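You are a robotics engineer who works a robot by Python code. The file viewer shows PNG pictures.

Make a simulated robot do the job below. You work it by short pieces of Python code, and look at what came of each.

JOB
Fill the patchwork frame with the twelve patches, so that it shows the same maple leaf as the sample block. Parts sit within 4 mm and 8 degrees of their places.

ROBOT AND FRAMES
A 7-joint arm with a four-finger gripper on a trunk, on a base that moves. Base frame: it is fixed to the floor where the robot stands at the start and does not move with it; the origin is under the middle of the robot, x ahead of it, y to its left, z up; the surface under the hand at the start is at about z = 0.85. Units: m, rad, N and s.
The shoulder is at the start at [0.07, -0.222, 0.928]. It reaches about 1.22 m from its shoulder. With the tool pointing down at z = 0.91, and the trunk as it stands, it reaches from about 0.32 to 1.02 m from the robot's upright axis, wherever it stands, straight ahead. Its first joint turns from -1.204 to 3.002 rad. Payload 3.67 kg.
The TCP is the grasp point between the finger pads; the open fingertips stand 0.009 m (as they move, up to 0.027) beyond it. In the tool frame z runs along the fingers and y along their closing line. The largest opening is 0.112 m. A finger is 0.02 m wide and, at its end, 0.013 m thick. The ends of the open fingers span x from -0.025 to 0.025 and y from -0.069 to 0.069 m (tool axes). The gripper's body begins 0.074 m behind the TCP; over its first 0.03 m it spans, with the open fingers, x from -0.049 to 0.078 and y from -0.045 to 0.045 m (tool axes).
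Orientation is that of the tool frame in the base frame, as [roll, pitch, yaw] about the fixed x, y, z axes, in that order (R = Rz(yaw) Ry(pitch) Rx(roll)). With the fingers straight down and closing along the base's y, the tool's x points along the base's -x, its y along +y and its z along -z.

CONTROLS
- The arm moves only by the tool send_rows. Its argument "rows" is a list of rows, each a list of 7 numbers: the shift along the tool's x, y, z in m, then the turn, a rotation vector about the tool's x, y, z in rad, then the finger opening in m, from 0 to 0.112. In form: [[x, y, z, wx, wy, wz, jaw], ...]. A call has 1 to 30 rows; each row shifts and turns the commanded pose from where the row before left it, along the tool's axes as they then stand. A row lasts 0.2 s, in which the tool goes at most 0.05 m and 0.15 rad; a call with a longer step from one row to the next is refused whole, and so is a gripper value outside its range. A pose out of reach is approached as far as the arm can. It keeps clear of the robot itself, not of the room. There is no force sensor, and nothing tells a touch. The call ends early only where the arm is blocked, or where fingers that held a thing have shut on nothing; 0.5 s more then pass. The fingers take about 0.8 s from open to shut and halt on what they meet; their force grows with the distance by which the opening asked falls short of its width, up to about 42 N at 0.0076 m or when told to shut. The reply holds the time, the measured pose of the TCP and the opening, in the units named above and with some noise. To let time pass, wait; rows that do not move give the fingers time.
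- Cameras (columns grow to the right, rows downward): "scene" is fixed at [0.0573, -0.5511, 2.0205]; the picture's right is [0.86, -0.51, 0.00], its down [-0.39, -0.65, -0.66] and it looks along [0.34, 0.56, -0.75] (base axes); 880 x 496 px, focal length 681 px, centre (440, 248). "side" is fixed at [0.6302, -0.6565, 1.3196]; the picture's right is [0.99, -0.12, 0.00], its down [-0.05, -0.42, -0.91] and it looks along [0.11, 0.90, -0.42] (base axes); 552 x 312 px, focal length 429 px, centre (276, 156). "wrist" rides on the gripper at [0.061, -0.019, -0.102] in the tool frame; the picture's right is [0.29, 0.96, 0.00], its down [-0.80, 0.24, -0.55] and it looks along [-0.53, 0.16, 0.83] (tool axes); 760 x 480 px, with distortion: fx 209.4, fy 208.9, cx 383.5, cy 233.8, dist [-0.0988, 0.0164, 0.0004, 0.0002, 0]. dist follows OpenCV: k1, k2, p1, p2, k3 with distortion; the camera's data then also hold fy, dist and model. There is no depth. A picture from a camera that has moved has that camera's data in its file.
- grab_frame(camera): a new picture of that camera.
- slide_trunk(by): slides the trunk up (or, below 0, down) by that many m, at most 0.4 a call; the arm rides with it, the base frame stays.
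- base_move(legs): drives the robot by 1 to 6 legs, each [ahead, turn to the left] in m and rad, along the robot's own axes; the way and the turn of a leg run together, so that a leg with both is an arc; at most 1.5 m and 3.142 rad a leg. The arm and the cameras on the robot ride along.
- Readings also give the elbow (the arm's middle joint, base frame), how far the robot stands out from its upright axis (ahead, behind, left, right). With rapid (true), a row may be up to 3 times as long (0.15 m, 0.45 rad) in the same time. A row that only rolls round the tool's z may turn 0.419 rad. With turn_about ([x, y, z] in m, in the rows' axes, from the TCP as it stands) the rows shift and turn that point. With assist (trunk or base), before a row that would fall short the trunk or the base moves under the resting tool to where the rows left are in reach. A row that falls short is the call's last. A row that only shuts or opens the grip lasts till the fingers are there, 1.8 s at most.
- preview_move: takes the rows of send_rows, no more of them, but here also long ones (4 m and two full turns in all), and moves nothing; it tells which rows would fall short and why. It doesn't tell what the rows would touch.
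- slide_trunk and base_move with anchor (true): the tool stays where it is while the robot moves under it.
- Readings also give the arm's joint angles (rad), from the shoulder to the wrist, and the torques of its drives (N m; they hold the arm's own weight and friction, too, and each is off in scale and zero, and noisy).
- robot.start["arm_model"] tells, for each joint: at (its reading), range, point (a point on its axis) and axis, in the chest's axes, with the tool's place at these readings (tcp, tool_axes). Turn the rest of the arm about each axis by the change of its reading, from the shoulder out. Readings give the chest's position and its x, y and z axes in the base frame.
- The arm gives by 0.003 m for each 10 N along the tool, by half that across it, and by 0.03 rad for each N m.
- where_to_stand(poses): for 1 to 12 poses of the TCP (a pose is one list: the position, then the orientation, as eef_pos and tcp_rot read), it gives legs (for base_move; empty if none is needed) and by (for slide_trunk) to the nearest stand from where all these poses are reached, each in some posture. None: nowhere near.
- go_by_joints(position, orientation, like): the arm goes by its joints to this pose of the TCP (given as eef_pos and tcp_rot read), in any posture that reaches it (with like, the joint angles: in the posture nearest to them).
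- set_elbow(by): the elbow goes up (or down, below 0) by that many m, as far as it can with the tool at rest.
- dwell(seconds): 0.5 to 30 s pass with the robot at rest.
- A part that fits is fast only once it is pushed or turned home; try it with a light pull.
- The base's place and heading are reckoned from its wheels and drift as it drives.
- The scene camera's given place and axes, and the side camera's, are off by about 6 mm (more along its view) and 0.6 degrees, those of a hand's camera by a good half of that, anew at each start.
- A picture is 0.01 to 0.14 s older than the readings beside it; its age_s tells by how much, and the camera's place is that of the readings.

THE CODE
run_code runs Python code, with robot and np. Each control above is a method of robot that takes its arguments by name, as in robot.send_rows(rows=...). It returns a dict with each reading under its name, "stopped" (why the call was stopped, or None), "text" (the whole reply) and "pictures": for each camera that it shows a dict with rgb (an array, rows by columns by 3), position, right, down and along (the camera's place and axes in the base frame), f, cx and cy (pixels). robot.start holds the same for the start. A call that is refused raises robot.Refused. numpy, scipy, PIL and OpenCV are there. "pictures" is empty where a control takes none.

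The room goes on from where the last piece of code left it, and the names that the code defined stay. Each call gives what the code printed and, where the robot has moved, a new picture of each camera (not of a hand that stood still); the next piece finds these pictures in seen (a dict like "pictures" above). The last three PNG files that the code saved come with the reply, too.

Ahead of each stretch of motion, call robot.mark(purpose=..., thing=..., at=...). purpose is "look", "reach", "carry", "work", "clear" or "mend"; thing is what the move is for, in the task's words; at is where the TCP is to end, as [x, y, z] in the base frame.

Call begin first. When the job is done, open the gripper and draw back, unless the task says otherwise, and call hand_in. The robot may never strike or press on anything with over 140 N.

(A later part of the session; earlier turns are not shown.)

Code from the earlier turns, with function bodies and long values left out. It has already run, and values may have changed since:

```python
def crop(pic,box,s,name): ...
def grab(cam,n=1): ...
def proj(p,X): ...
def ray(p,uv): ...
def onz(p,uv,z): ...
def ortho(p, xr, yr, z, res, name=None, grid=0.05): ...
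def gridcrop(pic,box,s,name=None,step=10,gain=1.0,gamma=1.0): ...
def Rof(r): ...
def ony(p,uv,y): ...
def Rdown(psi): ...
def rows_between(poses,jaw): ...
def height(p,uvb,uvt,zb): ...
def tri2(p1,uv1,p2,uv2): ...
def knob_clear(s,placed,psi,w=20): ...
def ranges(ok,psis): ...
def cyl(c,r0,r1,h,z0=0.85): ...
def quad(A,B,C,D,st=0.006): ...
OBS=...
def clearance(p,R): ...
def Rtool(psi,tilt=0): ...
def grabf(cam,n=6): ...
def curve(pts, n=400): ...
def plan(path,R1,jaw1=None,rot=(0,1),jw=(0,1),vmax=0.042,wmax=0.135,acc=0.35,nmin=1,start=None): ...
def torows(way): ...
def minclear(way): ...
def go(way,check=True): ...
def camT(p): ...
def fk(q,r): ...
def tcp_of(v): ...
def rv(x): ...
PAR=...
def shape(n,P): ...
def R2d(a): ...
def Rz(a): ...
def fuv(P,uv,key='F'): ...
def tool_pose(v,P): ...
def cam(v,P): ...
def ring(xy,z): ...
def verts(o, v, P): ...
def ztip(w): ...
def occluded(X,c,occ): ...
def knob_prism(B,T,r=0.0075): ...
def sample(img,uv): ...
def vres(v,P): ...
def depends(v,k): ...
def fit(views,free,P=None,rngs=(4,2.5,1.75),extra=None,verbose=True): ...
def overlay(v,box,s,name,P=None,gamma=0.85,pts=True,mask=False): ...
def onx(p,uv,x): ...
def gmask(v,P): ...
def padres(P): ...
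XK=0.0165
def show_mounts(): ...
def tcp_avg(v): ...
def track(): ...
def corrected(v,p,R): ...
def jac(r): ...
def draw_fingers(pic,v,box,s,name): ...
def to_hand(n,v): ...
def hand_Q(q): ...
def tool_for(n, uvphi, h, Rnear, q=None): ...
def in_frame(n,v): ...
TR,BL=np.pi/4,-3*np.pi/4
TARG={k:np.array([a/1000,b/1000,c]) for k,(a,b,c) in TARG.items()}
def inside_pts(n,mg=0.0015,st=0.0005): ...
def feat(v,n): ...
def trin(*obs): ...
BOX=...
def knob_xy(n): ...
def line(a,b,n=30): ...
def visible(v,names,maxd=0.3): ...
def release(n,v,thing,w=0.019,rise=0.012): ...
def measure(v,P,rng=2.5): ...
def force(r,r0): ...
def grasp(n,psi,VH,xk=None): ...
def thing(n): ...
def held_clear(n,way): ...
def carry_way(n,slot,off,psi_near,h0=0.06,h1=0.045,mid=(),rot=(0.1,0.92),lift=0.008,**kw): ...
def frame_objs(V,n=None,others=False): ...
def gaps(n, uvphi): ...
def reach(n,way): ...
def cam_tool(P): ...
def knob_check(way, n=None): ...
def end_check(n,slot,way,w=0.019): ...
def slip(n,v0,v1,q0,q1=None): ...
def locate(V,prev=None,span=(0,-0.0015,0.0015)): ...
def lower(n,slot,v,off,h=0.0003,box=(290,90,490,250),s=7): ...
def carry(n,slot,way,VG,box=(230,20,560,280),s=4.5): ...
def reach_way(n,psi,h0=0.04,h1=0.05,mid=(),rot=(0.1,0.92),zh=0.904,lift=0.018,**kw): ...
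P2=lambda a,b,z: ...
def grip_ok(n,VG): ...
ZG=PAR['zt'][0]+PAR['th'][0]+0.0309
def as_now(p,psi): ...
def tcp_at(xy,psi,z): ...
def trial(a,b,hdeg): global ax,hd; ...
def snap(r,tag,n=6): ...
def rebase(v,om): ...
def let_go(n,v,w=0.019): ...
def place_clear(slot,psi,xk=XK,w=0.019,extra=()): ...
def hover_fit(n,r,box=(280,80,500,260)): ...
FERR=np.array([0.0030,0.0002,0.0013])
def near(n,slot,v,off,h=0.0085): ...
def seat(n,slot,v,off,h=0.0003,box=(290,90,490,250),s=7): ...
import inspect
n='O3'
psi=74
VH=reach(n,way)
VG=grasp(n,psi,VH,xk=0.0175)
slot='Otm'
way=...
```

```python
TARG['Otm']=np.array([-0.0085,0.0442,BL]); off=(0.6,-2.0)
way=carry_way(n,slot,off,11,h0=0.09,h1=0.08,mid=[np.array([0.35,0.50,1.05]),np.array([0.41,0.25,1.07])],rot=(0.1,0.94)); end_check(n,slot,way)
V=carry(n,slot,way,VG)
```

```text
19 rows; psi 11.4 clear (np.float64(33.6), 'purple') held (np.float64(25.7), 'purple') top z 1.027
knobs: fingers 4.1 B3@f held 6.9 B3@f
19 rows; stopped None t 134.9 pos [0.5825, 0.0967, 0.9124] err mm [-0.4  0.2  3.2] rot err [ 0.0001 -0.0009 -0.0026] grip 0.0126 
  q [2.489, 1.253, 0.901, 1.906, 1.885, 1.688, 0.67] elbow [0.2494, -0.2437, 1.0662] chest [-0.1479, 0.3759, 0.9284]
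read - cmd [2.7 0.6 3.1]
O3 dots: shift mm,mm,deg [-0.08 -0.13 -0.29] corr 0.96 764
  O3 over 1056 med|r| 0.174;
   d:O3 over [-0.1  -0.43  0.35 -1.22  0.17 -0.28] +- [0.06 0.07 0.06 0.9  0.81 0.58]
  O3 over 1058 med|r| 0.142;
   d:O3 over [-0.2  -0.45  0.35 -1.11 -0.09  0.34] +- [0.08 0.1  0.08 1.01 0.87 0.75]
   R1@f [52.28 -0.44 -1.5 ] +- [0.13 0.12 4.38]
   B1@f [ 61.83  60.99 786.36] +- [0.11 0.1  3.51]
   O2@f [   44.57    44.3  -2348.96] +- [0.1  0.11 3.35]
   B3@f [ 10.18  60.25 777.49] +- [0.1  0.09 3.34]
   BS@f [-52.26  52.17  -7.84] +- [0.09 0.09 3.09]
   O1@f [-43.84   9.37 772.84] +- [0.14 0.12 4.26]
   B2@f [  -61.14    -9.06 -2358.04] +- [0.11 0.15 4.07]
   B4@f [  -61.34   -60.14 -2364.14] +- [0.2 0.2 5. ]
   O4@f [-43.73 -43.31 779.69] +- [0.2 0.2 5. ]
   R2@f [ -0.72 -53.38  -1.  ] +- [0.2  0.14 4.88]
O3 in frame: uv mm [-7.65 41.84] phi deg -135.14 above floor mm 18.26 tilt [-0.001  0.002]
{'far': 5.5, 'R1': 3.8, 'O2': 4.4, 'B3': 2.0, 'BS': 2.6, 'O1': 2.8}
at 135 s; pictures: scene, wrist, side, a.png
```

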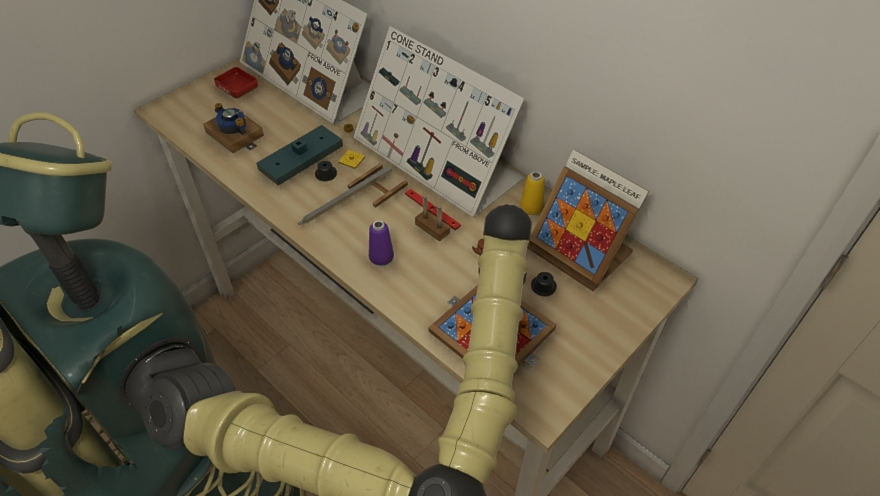

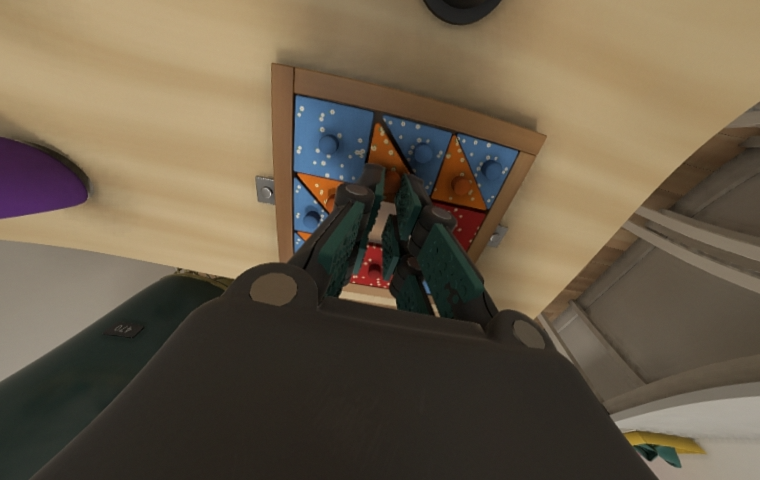

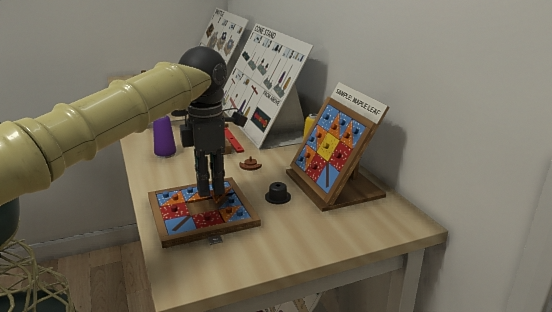

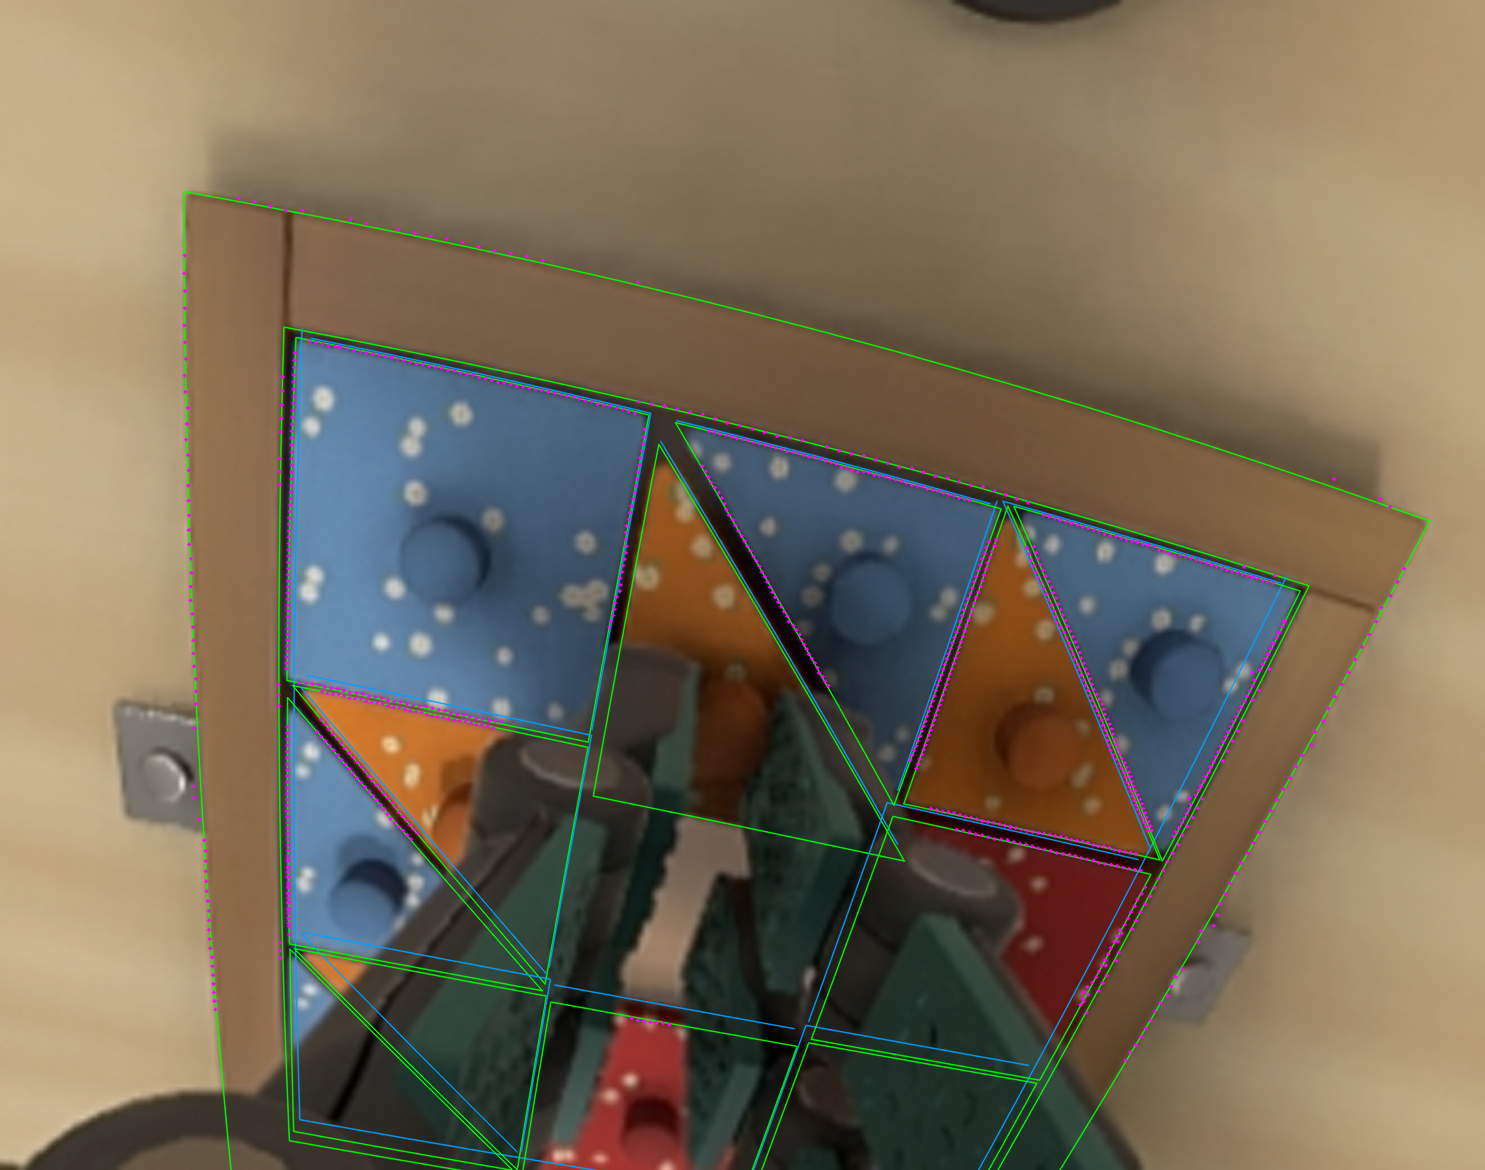

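```python
TARG['Otm']=np.array([-0.0086,0.0440,BL])
V=lower(n,slot,V,(0.6,-2.0))
```

```text
gaps on entry {'far': 5.3, 'R1': 4.2, 'O2': 4.7, 'B3': 2.0, 'BS': 2.2, 'O1': 2.5} at end {'far': 3.3, 'R1': 5.5, 'O2': 5.3, 'B3': 1.1, 'BS': 1.6, 'O1': 1.9}
4 rows; stopped None t 135.9 pos [0.5828, 0.0973, 0.8954] err mm [-2.  -0.6  4.1] rot err [ 0.0005 -0.0018 -0.005 ] grip 0.0126 
  q [2.454, 1.262, 0.911, 1.916, 1.864, 1.667, 0.674] elbow [0.247, -0.2463, 1.0576] chest [-0.148, 0.3757, 0.9283]
read - cmd [ 2.  -0.5  3.8]
force on tool est [-1.4 -0.9  3.2]
O3 dots: shift mm,mm,deg [-0.   -0.03  0.07] corr 0.99 764
  O3 set 989 med|r| 0.142;
   d:O3 set [-0.28 -0.25  0.2  -1.56 -0.64  1.17] +- [0.05 0.06 0.05 0.83 0.98 0.5 ]
O3 in frame: uv mm [-8.33 43.51] phi deg -135.12 above floor mm 0.57 tilt [-0.002  0.001]
{'far': 3.8, 'R1': 5.1, 'O2': 5.1, 'B3': 1.3, 'BS': 1.9, 'O1': 2.1}
at 136 s; pictures: scene, wrist, side, a.png
```

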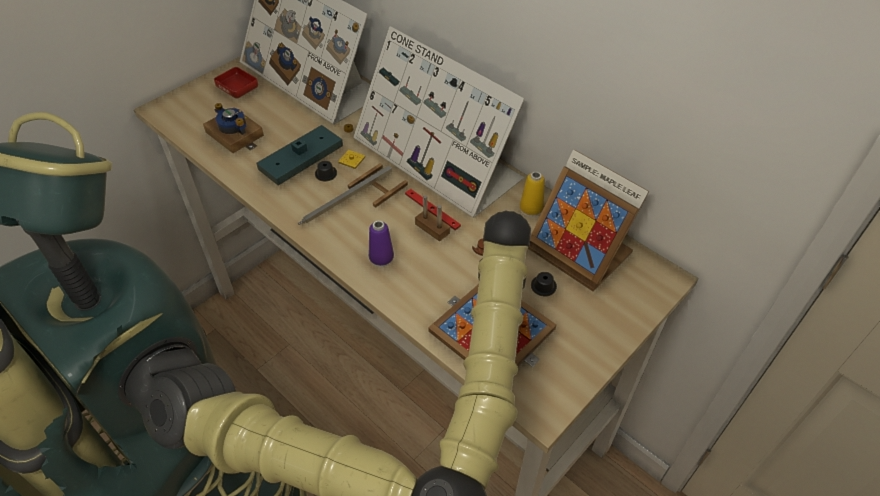

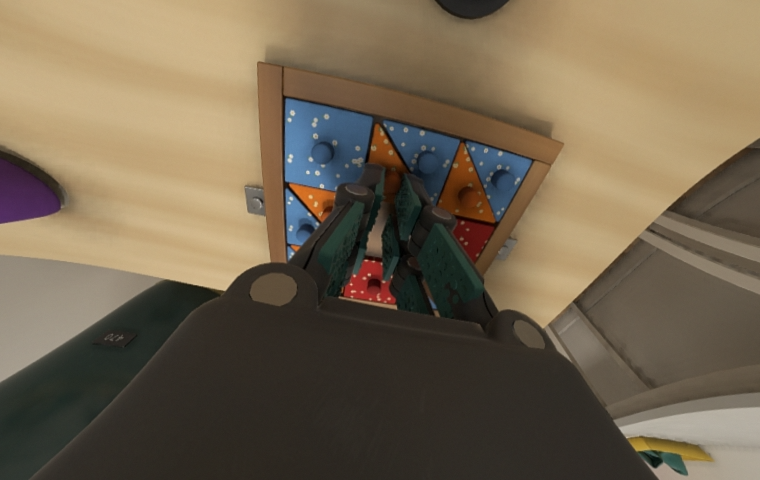

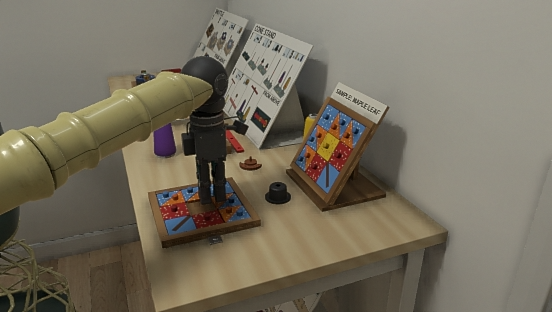

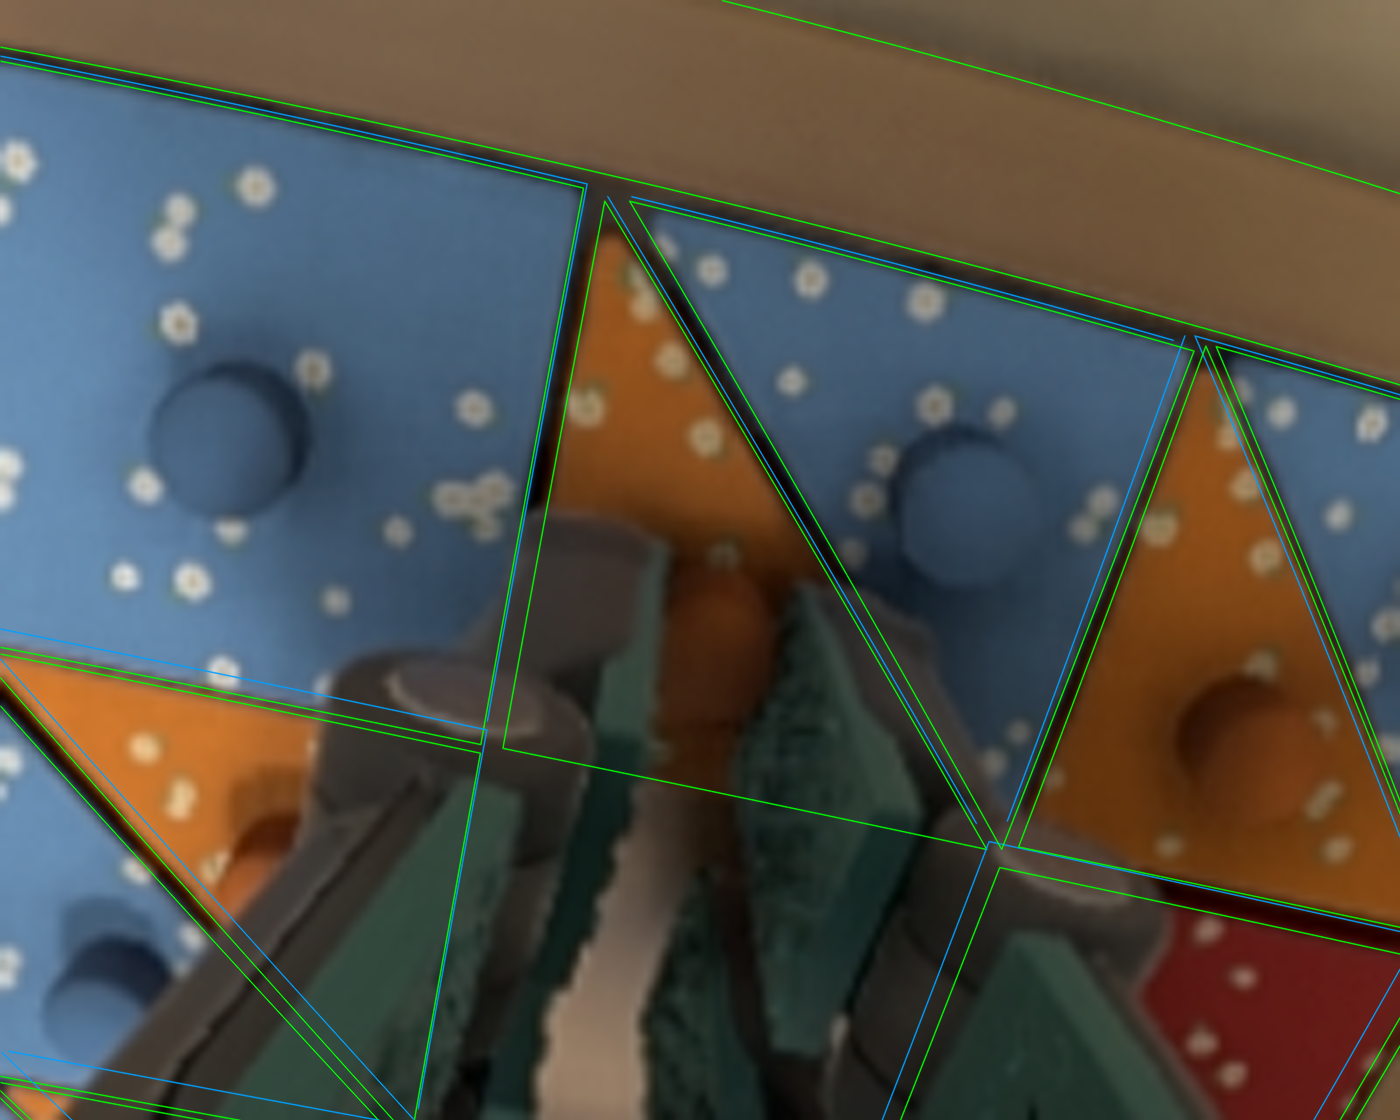

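```python
V=let_go(n,V)
print(gaps('Y',TARG['Y']))
n='Y'; print(PAR[n])
for psi in range(15,130,5):
    R=Rtool(psi); pg=np.array([*knob_xy(n),ZG])-R[:,0]*XK
    c=clearance(pg,R); print(psi,round(c[0]*1000,1),c[1],'place',place_clear('Y',psi-16.6))
print(list(OBS))
```

```text
O3 in frame: uv mm [-8.33 43.51] phi deg -135.12 above floor mm 0.57 tilt [-0.002  0.001]
1 rows; stopped None t 136.9 pos [0.5839, 0.0976, 0.894] err mm [-0.9 -0.3  2.7] rot err [ 0.0005 -0.0018 -0.005 ] grip 0.0194 
  q [2.454, 1.262, 0.909, 1.918, 1.864, 1.667, 0.674] elbow [0.2529, -0.2429, 1.0567] chest [-0.1479, 0.3758, 0.9282]
read - cmd [ 2.3 -0.1  2.6]
force on tool est [ 1.2  1.  -2.3]
  O3 off 983 med|r| 0.133;
   d:O3 off [-0.41 -0.23  0.07 -0.94 -0.46  0.77] +- [0.04 0.05 0.05 0.82 0.98 0.48]
O3 in frame: uv mm [-8.54 43.58] phi deg -135.13 above floor mm -0.21 tilt [-0.002  0.   ]
O3 dots: shift mm,mm,deg [-0.02 -0.13 -0.1 ] corr 0.98 759
O3 in frame: uv mm [-8.67 43.57] phi deg -135.23 above floor mm 0.0 tilt [-0.002  0.   ]
{'far': 3.7, 'R1': 5.4, 'O2': 5.4, 'B3': 1.6, 'BS': 1.6, 'O1': 1.7}
{'stem': 1.3, 'R1': 1.6, 'O2': 2.8, 'B3': 3.4, 'BS': 1.9, 'O1': 1.7, 'B2': 4.5, 'O4': 1.7, 'R2': 2.7, 'O3': 1.5}
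[0.54804 0.69789 0.56268]
15 14.0 cap2 place 3.7
20 13.0 cap2 place 4.8
25 11.4 cap2 place 5.5
30 9.9 cap2 place 6.7
35 7.8 cap2 place 6.1
40 7.8 cap2 place 5.3
45 7.6 cap2 place 4.4
50 9.3 cap2 place 3.1
55 11.0 cap2 place 1.5
60 13.3 cap2 place 0.2
65 16.6 cap2 place 1.6
70 16.8 hrest place 4.7
75 16.8 hrest place 8.3
80 17.4 hrest place 6.3
85 18.5 hrest place 2.8
90 19.6 hrest place -0.2
95 21.2 hrest place -0.7
100 23.2 hrest place 1.1
105 23.7 hrest place 2.6
110 21.8 hrest place 3.7
115 20.0 hrest place 4.4
120 18.6 hrest place 5.6
125 17.6 hrest place 5.1
['purple', 'ycone', 'rod1', 'rod2', 'rodbase', 'cap1', 'cap2', 'shut', 'board', 'board2', 'sample', 'samplebase', 'teal', 'tealpost', 'bar', 'hrest', 'shuttle', 'wall', 'nut']
at 137 s; pictures: scene, wrist, side
```

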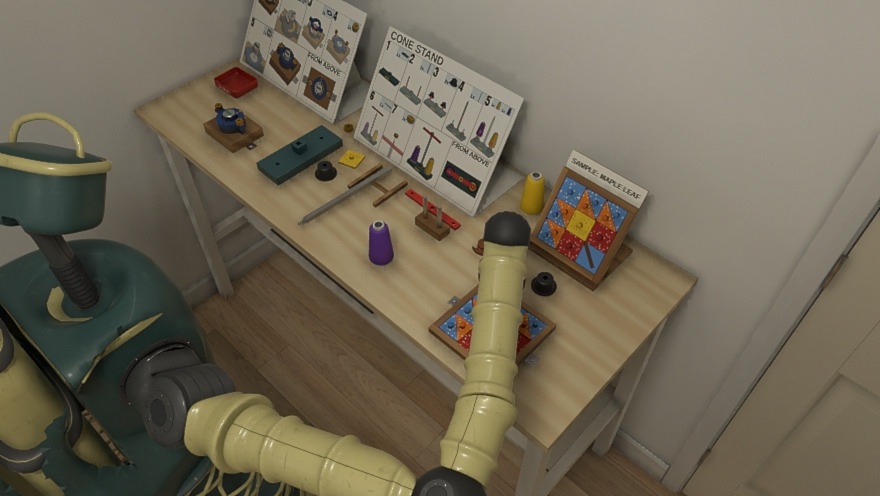

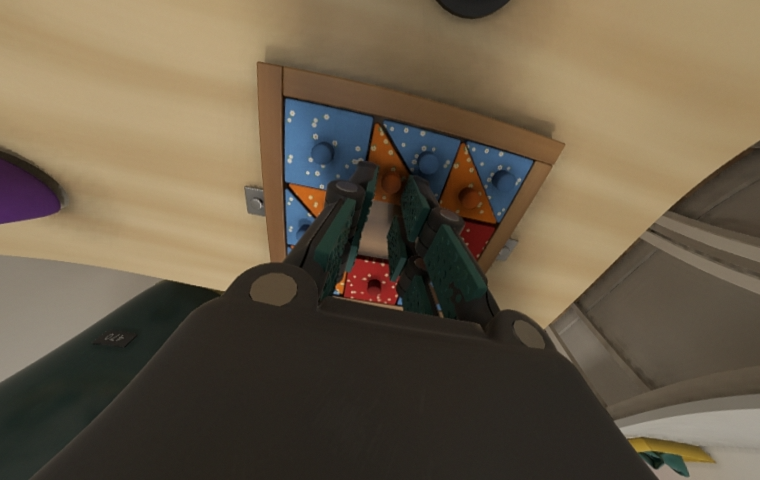

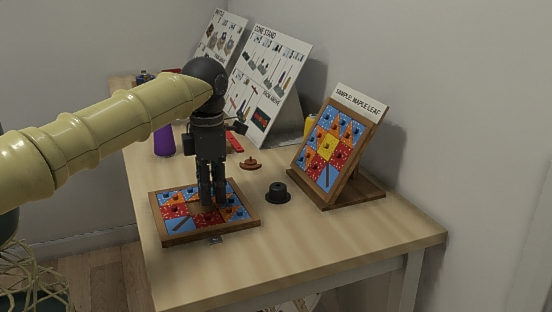

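```python
OFFS=np.array([0.0020,0.0003,0.0012]); psi=77
way=reach_way(n,psi,h0=0.08,h1=0.09,mid=[np.array([0.55,0.26,1.10]),np.array([0.49,0.66,1.05])],vmax=0.042)
print(np.array([w[0] for w in way]).round(3))
print([ (round(clearance(w[0],w[1])[0]*1000),clearance(w[0],w[1])[1]) for w in way])
print(robot.preview_move(rows=torows(way))['text'])
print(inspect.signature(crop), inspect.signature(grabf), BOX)
from PIL import Image
im=Image.fromarray(seen['scene']['rgb']).crop((270,90,450,250)).resize((1260,1120),Image.LANCZOS); im.save('a.png')
```

```text
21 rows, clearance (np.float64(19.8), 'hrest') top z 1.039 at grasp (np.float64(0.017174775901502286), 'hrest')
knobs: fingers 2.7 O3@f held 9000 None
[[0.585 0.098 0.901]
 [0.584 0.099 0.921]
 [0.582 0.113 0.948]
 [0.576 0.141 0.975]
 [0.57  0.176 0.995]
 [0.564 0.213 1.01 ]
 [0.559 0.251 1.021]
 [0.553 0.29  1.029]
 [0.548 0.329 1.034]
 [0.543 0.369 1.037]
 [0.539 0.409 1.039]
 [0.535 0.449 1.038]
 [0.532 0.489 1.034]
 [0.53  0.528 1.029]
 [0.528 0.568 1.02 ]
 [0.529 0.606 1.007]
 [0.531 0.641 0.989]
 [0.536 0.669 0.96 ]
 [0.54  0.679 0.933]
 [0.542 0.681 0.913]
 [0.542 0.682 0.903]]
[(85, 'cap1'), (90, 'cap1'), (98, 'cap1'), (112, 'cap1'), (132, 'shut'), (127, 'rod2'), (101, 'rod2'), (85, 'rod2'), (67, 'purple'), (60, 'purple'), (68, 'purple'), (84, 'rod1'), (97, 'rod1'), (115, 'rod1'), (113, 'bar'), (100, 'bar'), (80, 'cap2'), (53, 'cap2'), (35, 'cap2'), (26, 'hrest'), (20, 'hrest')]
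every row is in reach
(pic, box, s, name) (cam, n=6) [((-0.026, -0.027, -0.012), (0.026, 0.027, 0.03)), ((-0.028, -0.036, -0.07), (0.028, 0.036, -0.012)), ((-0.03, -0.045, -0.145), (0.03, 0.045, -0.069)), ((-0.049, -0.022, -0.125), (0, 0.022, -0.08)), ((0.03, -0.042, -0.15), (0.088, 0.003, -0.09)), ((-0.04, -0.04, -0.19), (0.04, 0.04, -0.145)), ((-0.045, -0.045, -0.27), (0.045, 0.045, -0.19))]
at 137 s; pictures: scene, wrist, side, a.png
```

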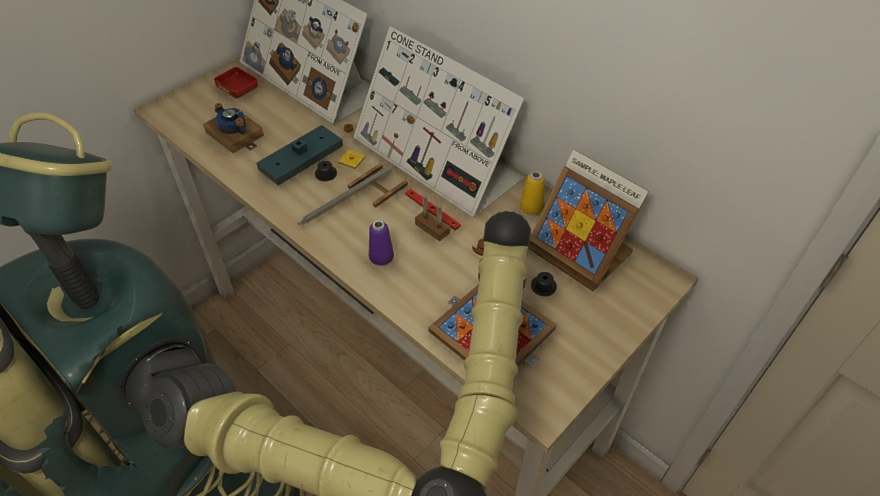

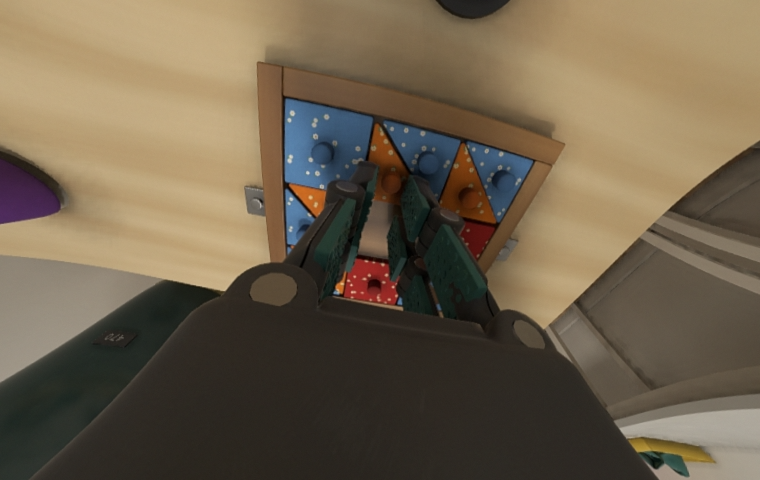

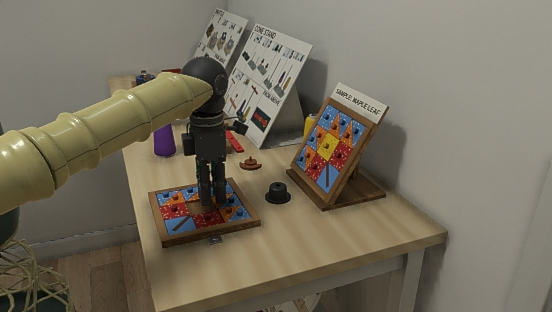

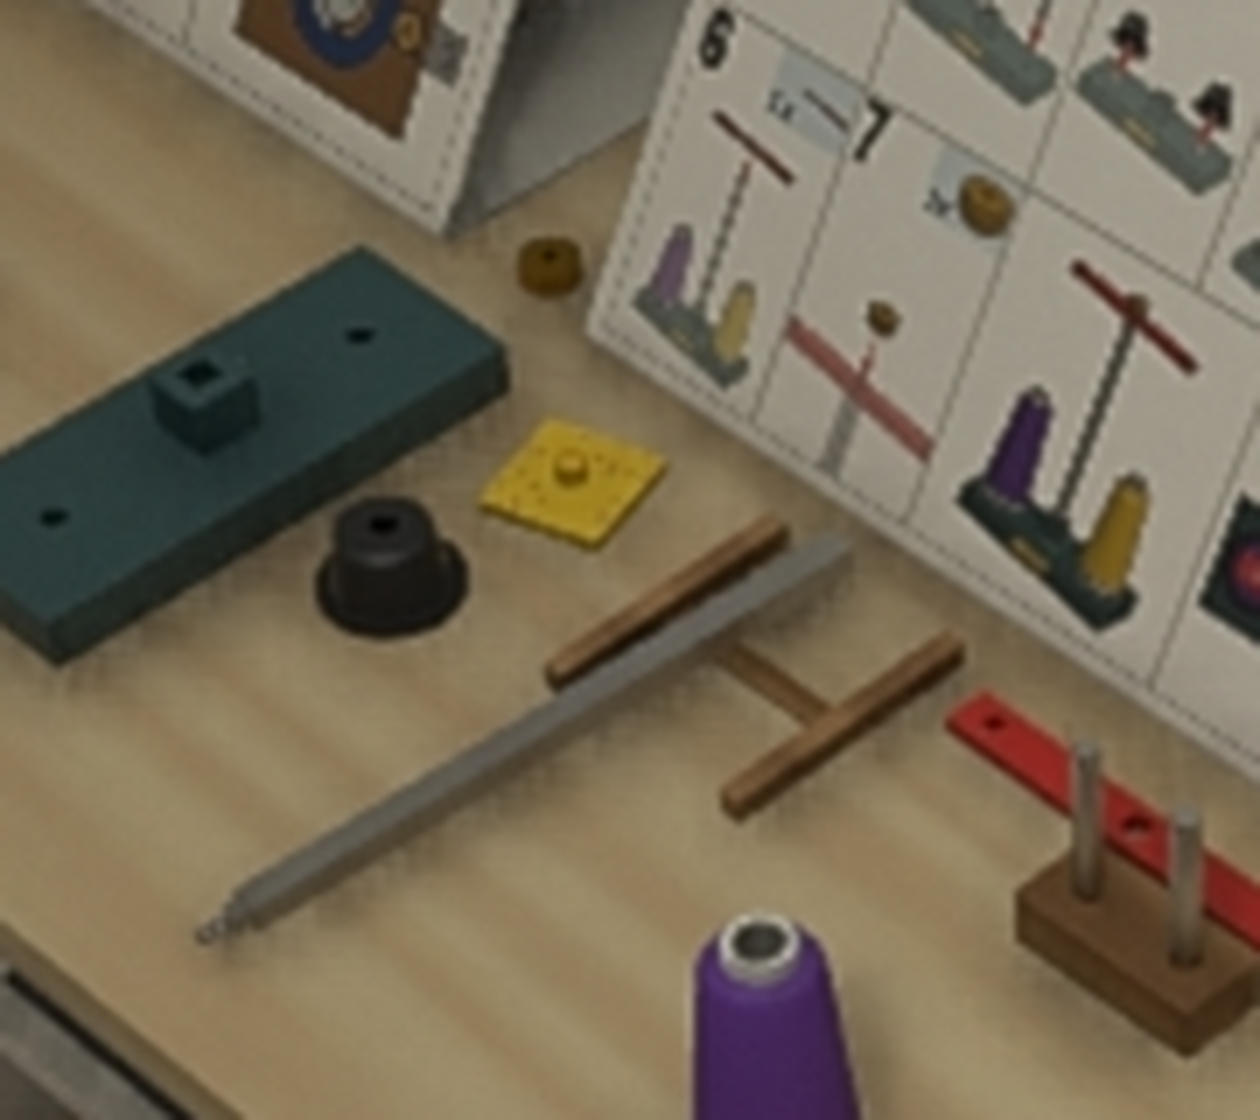

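```python
def cl(p,R,k):
    Q=(OBS[k]-p)@R
    return round(1000*min(np.linalg.norm(np.maximum(np.maximum(np.array(lo)-Q,Q-np.array(hi)),0),axis=1).min() for lo,hi in BOX))
print({k:min(cl(w[0],w[1],k) for w in way) for k in OBS})
assert min(cl(w[0],w[1],'board') for w in way)>25
VH=reach(n,way)
```

```text
{'purple': 60, 'ycone': 227, 'rod1': 75, 'rod2': 76, 'rodbase': 129, 'cap1': 85, 'cap2': 27, 'shut': 132, 'board': 42, 'board2': 131, 'sample': 171, 'samplebase': 169, 'teal': 42, 'tealpost': 77, 'bar': 43, 'hrest': 20, 'shuttle': 245, 'wall': 301, 'nut': 103}
21 rows; stopped None t 141.6 pos [0.5407, 0.6829, 0.9056] err mm [-1.6  1.4  2.8] rot err [-0.0021 -0.0001 -0.0019] grip 0.0265 
  q [2.094, 0.262, 1.243, 1.524, 2.086, 1.438, 0.086] elbow [0.4417, 0.2139, 1.1756] chest [-0.148, 0.3753, 0.9278]
read - cmd [ 1.5 -0.   3. ]
  Y hover 114 med|r| 0.193;
   Y [549.59 698.49 557.94] +- [1.   1.   4.86]
   d:Y hover [ 0.   -0.   -0.35  0.   -0.05  0.  ] +- [1.  1.  0.3 1.2 1.2 1.2]
true-cmd [1.75 0.14 1.74] ['Y']
at 142 s; pictures: scene, wrist, side, a.png
```

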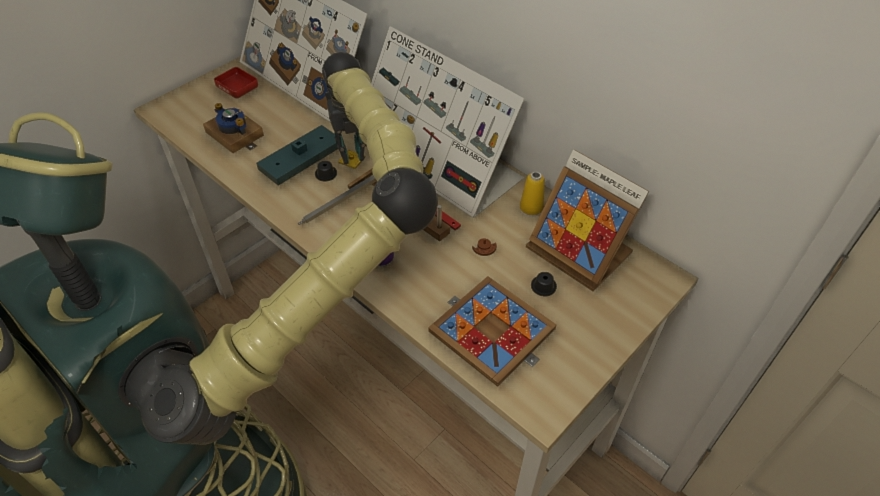

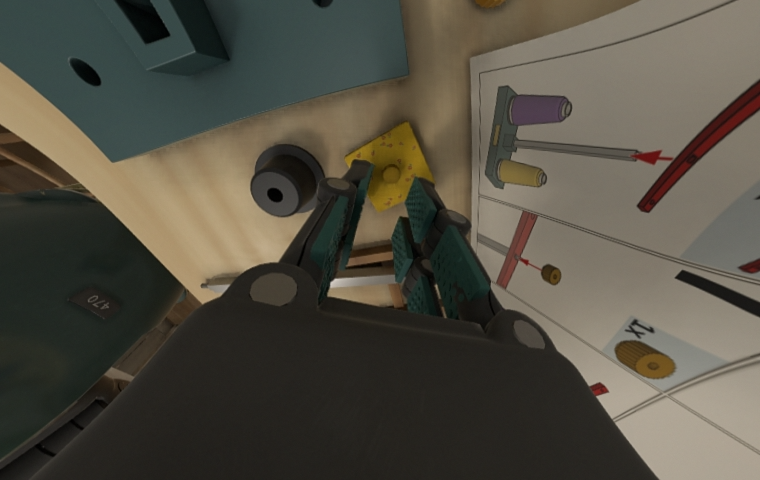

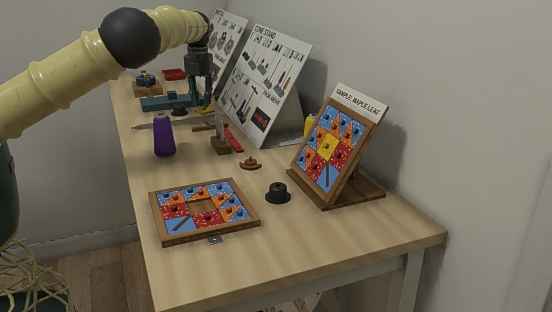

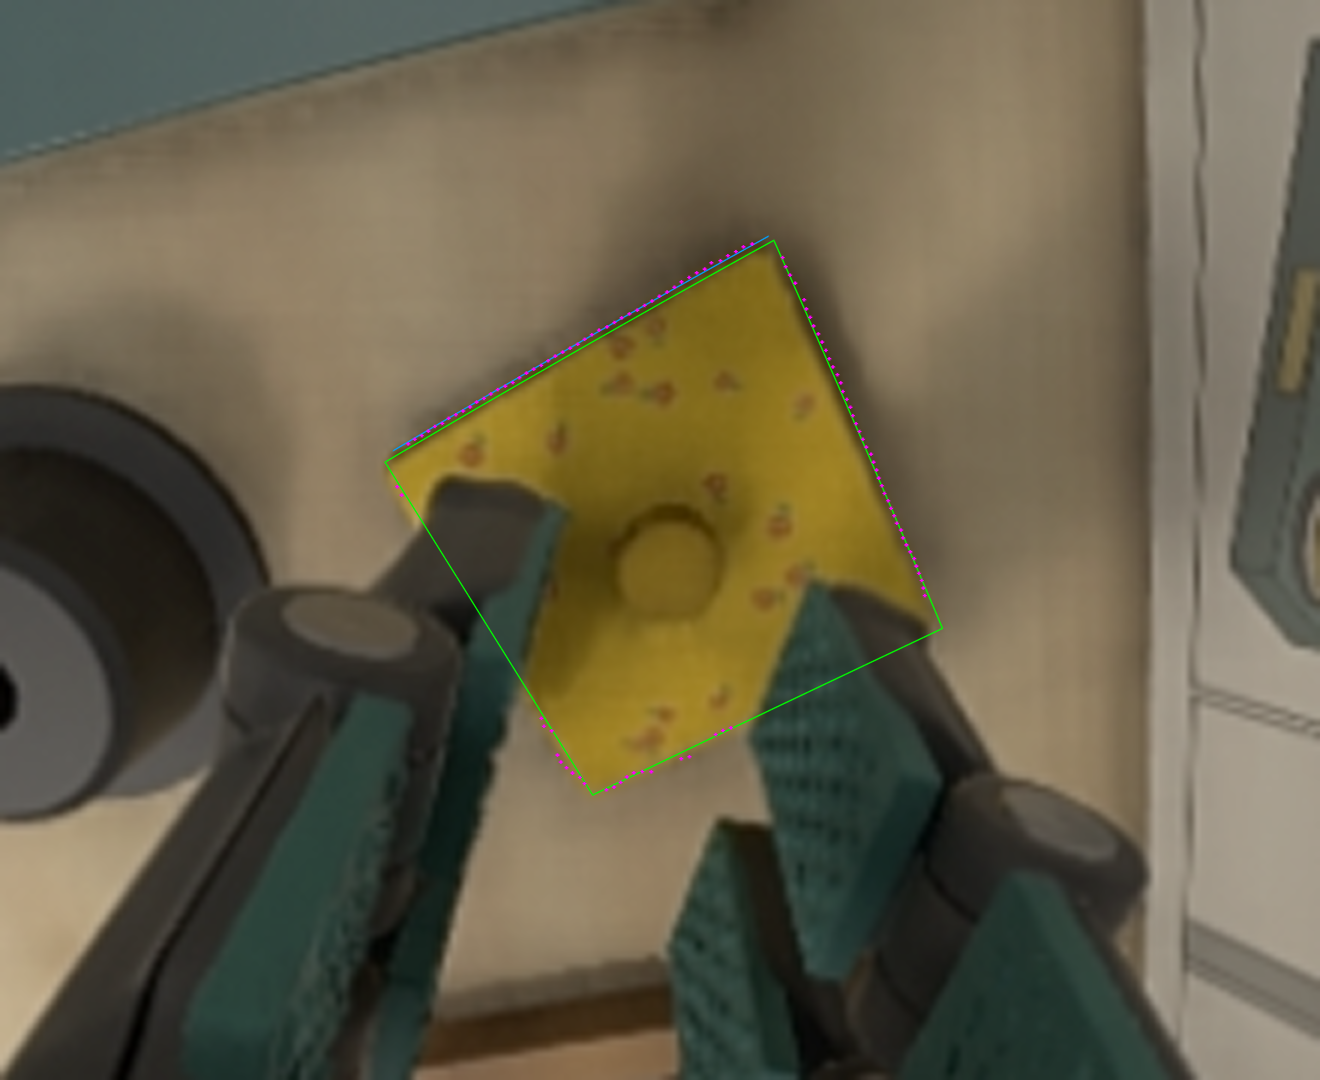

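```python
# chroma picture of the hover view
img=VH['img'].astype(float); N=img/(img.sum(2,keepdims=True)+6)
ch=np.clip((0.30-N[...,2])/0.22,0,1)*255
W=dict(VH); W['img']=np.repeat(ch[...,None],3,2).astype(np.float32); W['rgb']=W['img'].astype(np.uint8)
overlay(W,(335,112,445,220),10,'a.png')
```

```text
at 142 s; pictures: a.png
```

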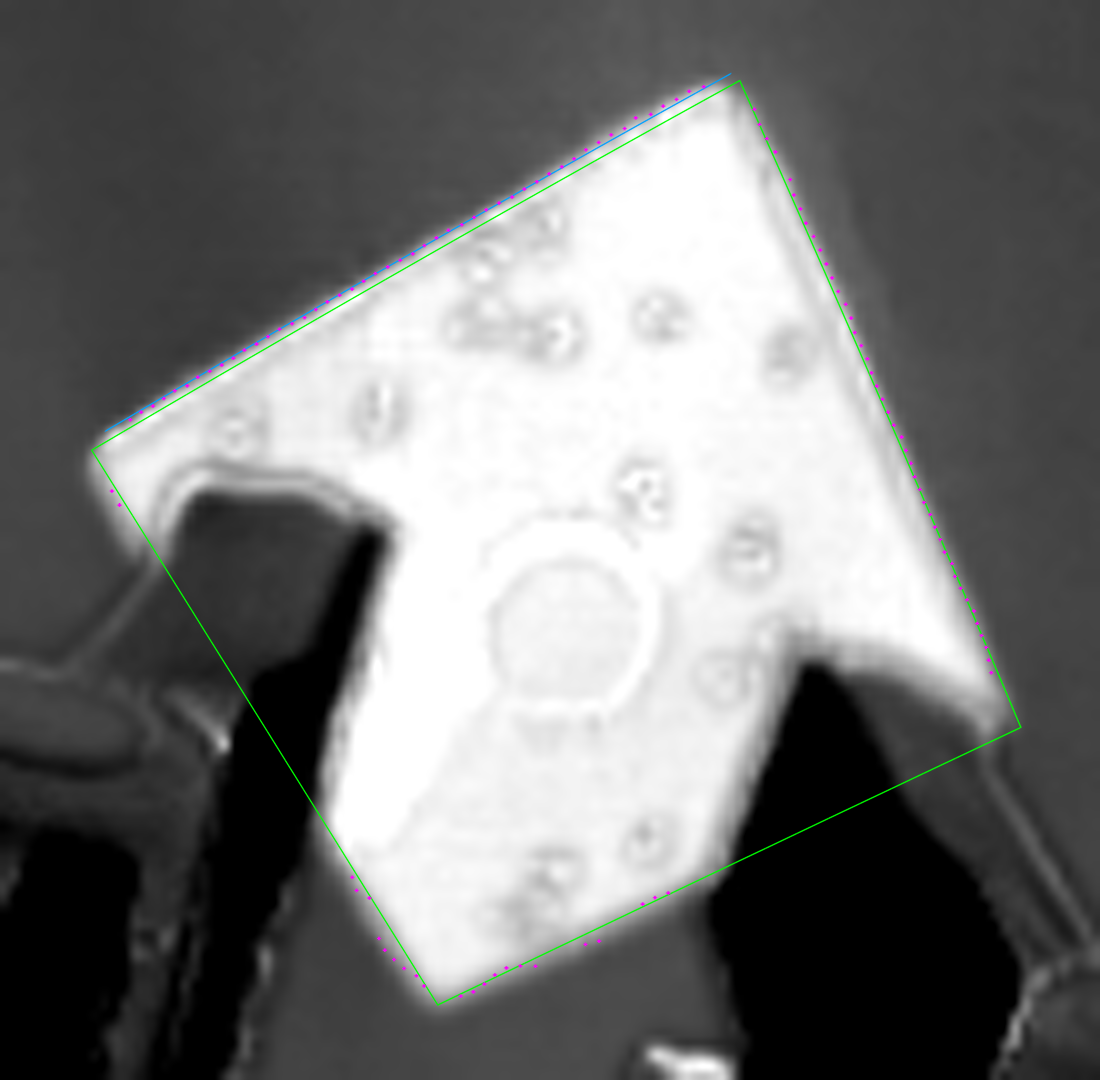

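```python
def profiles(v,o,show=True):
    c=cam(v,PAR); B,T=verts(o,v,PAR); m=gmask(v,PAR); res=[]
    for i in range(4):
        j=(i+1)%4; out=np.cross(T[j]-T[i],T[i]-B[i]); out/=np.linalg.norm(out)
        t=np.linspace(0.05,0.95,46); X=T[i]+t[:,None]*(T[j]-T[i]); uv=proj(c,X); tg=proj(c,X+1e-3*(T[j]-T[i]))-uv; tg/=np.linalg.norm(tg,axis=1,keepdims=True); nn=np.c_[tg[:,1],-tg[:,0]]
        sc=((proj(c,X+out*1e-3)-uv)*nn).sum(1); nn*=np.sign(sc)[:,None]; sc=np.abs(sc)
        side=((proj(c,X+B[i]-T[i])-uv)*nn).sum(1)
        s=np.arange(-3,3.01,0.5); U=uv[:,None]+s[None,:,None]*nn[:,None]; Ui=np.round(U[:,[2,6,10]]).astype(int); ok=m[Ui[...,1],Ui[...,0]].max(1)==0
        if ok.sum()<2: continue
        for part in np.array_split(np.where(ok)[0],max(1,ok.sum()//12)):
            C=sample(v['img'],U[part]).astype(float).mean(0); bg=C[-1]/np.linalg.norm(C[-1]); w=C[0]-bg*(C[0]@bg); a=C@w/(C[:3].mean(0)@w)
            k=np.argmax(a<0.5); e=s[k-1]+0.5*(a[k-1]-0.5)/(a[k-1]-a[k])
            res.append((i,t[part].mean(),e/sc[part].mean(),side[part].mean()))
            if show: print(i,t[part].mean().round(2),'side px',side[part].mean().round(1),'edge at px %.2f mm %.2f'%(e,e/sc[part].mean()),a.round(2))
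    return res
_=profiles(VH,'Y')
```

```text
0 0.2 side px 1.0 edge at px 0.66 mm 0.42 [1.03 1.   0.96 0.91 0.85 0.77 0.68 0.55 0.38 0.22 0.1  0.03 0.  ]
0 0.51 side px 1.0 edge at px 0.47 mm 0.31 [1.03 1.01 0.96 0.89 0.82 0.74 0.65 0.49 0.3  0.14 0.05 0.02 0.  ]
0 0.81 side px 1.0 edge at px 0.26 mm 0.17 [ 1.03  1.01  0.96  0.89  0.81  0.72  0.59  0.42  0.24  0.11  0.04  0.01 -0.  ]
1 0.68 side px -2.0 edge at px 0.71 mm 0.57 [1.   1.   1.   0.98 0.93 0.84 0.72 0.57 0.41 0.26 0.14 0.05 0.  ]
2 0.23 side px -2.9 edge at px 0.25 mm 0.22 [ 1.    1.01  0.99  0.95  0.85  0.72  0.58  0.42  0.29  0.17  0.08  0.03 -0.  ]
3 0.25 side px -0.5 edge at px -0.65 mm -0.46 [ 1.08  1.01  0.91  0.77  0.62  0.45  0.29  0.15  0.07  0.02  0.   -0.   -0.  ]
3 0.54 side px -0.5 edge at px -0.57 mm -0.39 [ 1.11  1.01  0.89  0.76  0.63  0.48  0.31  0.16  0.06  0.02  0.   -0.   -0.  ]
3 0.82 side px -0.5 edge at px -0.59 mm -0.39 [ 1.12  1.01  0.88  0.75  0.62  0.47  0.32  0.18  0.09  0.03  0.01  0.   -0.  ]
at 142 s; pictures: none, as the robot has not moved
```

```python
B,T=verts('Y',VH,PAR); out=np.cross(T[2]-T[1],T[1]-B[1]); out/=np.linalg.norm(out); PAR['Y'][:2]+=0.0003*out[:2]
VG=grasp(n,psi,VH); print((VG['q_edges']*1000).round(2),(VG['q_dots']*1000).round(2))
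_=profiles(VG,'Y@h')
```

```text
move [  1.5   0.6 -18.9]
4 rows; stopped None t 144.1 pos [0.5447, 0.681, 0.8861] err mm [ 0.8 -1.1  2.2] rot err [-0.0025 -0.0017 -0.0035] grip 0.0122 
  q [2.077, 0.262, 1.232, 1.531, 2.07, 1.415, 0.089] elbow [0.4419, 0.2153, 1.1622] chest [-0.1479, 0.3753, 0.9278]
force on tool est [0.3 0.1 0. ]
read - cmd [ 3.9 -0.9  2.7]
expected [  16.63    0.1    31.12 -783.59    0.65   -0.17]
  Y grip 100 med|r| 0.128;
   Y@h [  16.      0.29   30.95 -776.79    0.86   -0.27] +- [0.12 0.09 0.26 3.75 2.29 2.29]
   d:Y grip [-0.    0.   -0.17 -0.01 -0.06 -0.  ] +- [1.   1.   0.26 1.2  1.2  1.2 ]
Y dots: shift mm,mm,deg [ 0.1   0.04 -0.32] corr 0.85 2245
[  16.      0.29   30.95 -776.79    0.86   -0.27] [  16.1     0.33   30.95 -782.41    0.86   -0.27]
0 0.2 side px 1.3 edge at px 0.88 mm 0.50 [1.02 1.01 0.98 0.93 0.89 0.84 0.77 0.64 0.46 0.27 0.13 0.04 0.  ]
0 0.51 side px 1.3 edge at px 0.75 mm 0.44 [1.03 1.01 0.96 0.9  0.84 0.79 0.72 0.59 0.41 0.23 0.1  0.03 0.  ]
0 0.81 side px 1.2 edge at px 0.63 mm 0.38 [ 1.02  1.01  0.97  0.91  0.84  0.76  0.68  0.55  0.37  0.19  0.07  0.02 -0.  ]
1 0.13 side px -2.8 edge at px 0.50 mm 0.34 [1.   1.   0.99 0.96 0.9  0.79 0.65 0.5  0.34 0.21 0.1  0.03 0.  ]
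2 0.43 side px -3.6 edge at px -0.11 mm -0.09 [1.03 1.01 0.97 0.89 0.79 0.63 0.46 0.31 0.18 0.1  0.05 0.02 0.  ]
3 0.2 side px -0.4 edge at px -0.45 mm -0.29 [1.05 1.01 0.94 0.83 0.69 0.52 0.35 0.21 0.1  0.04 0.01 0.   0.  ]
3 0.51 side px -0.5 edge at px -0.35 mm -0.21 [ 1.04  1.02  0.94  0.81  0.67  0.54  0.41  0.28  0.15  0.07  0.02  0.   -0.  ]
3 0.81 side px -0.5 edge at px -0.09 mm -0.05 [ 1.06  1.01  0.92  0.81  0.69  0.59  0.48  0.36  0.23  0.12  0.05  0.01 -0.  ]
at 144 s; pictures: scene, wrist, side, a.png
```

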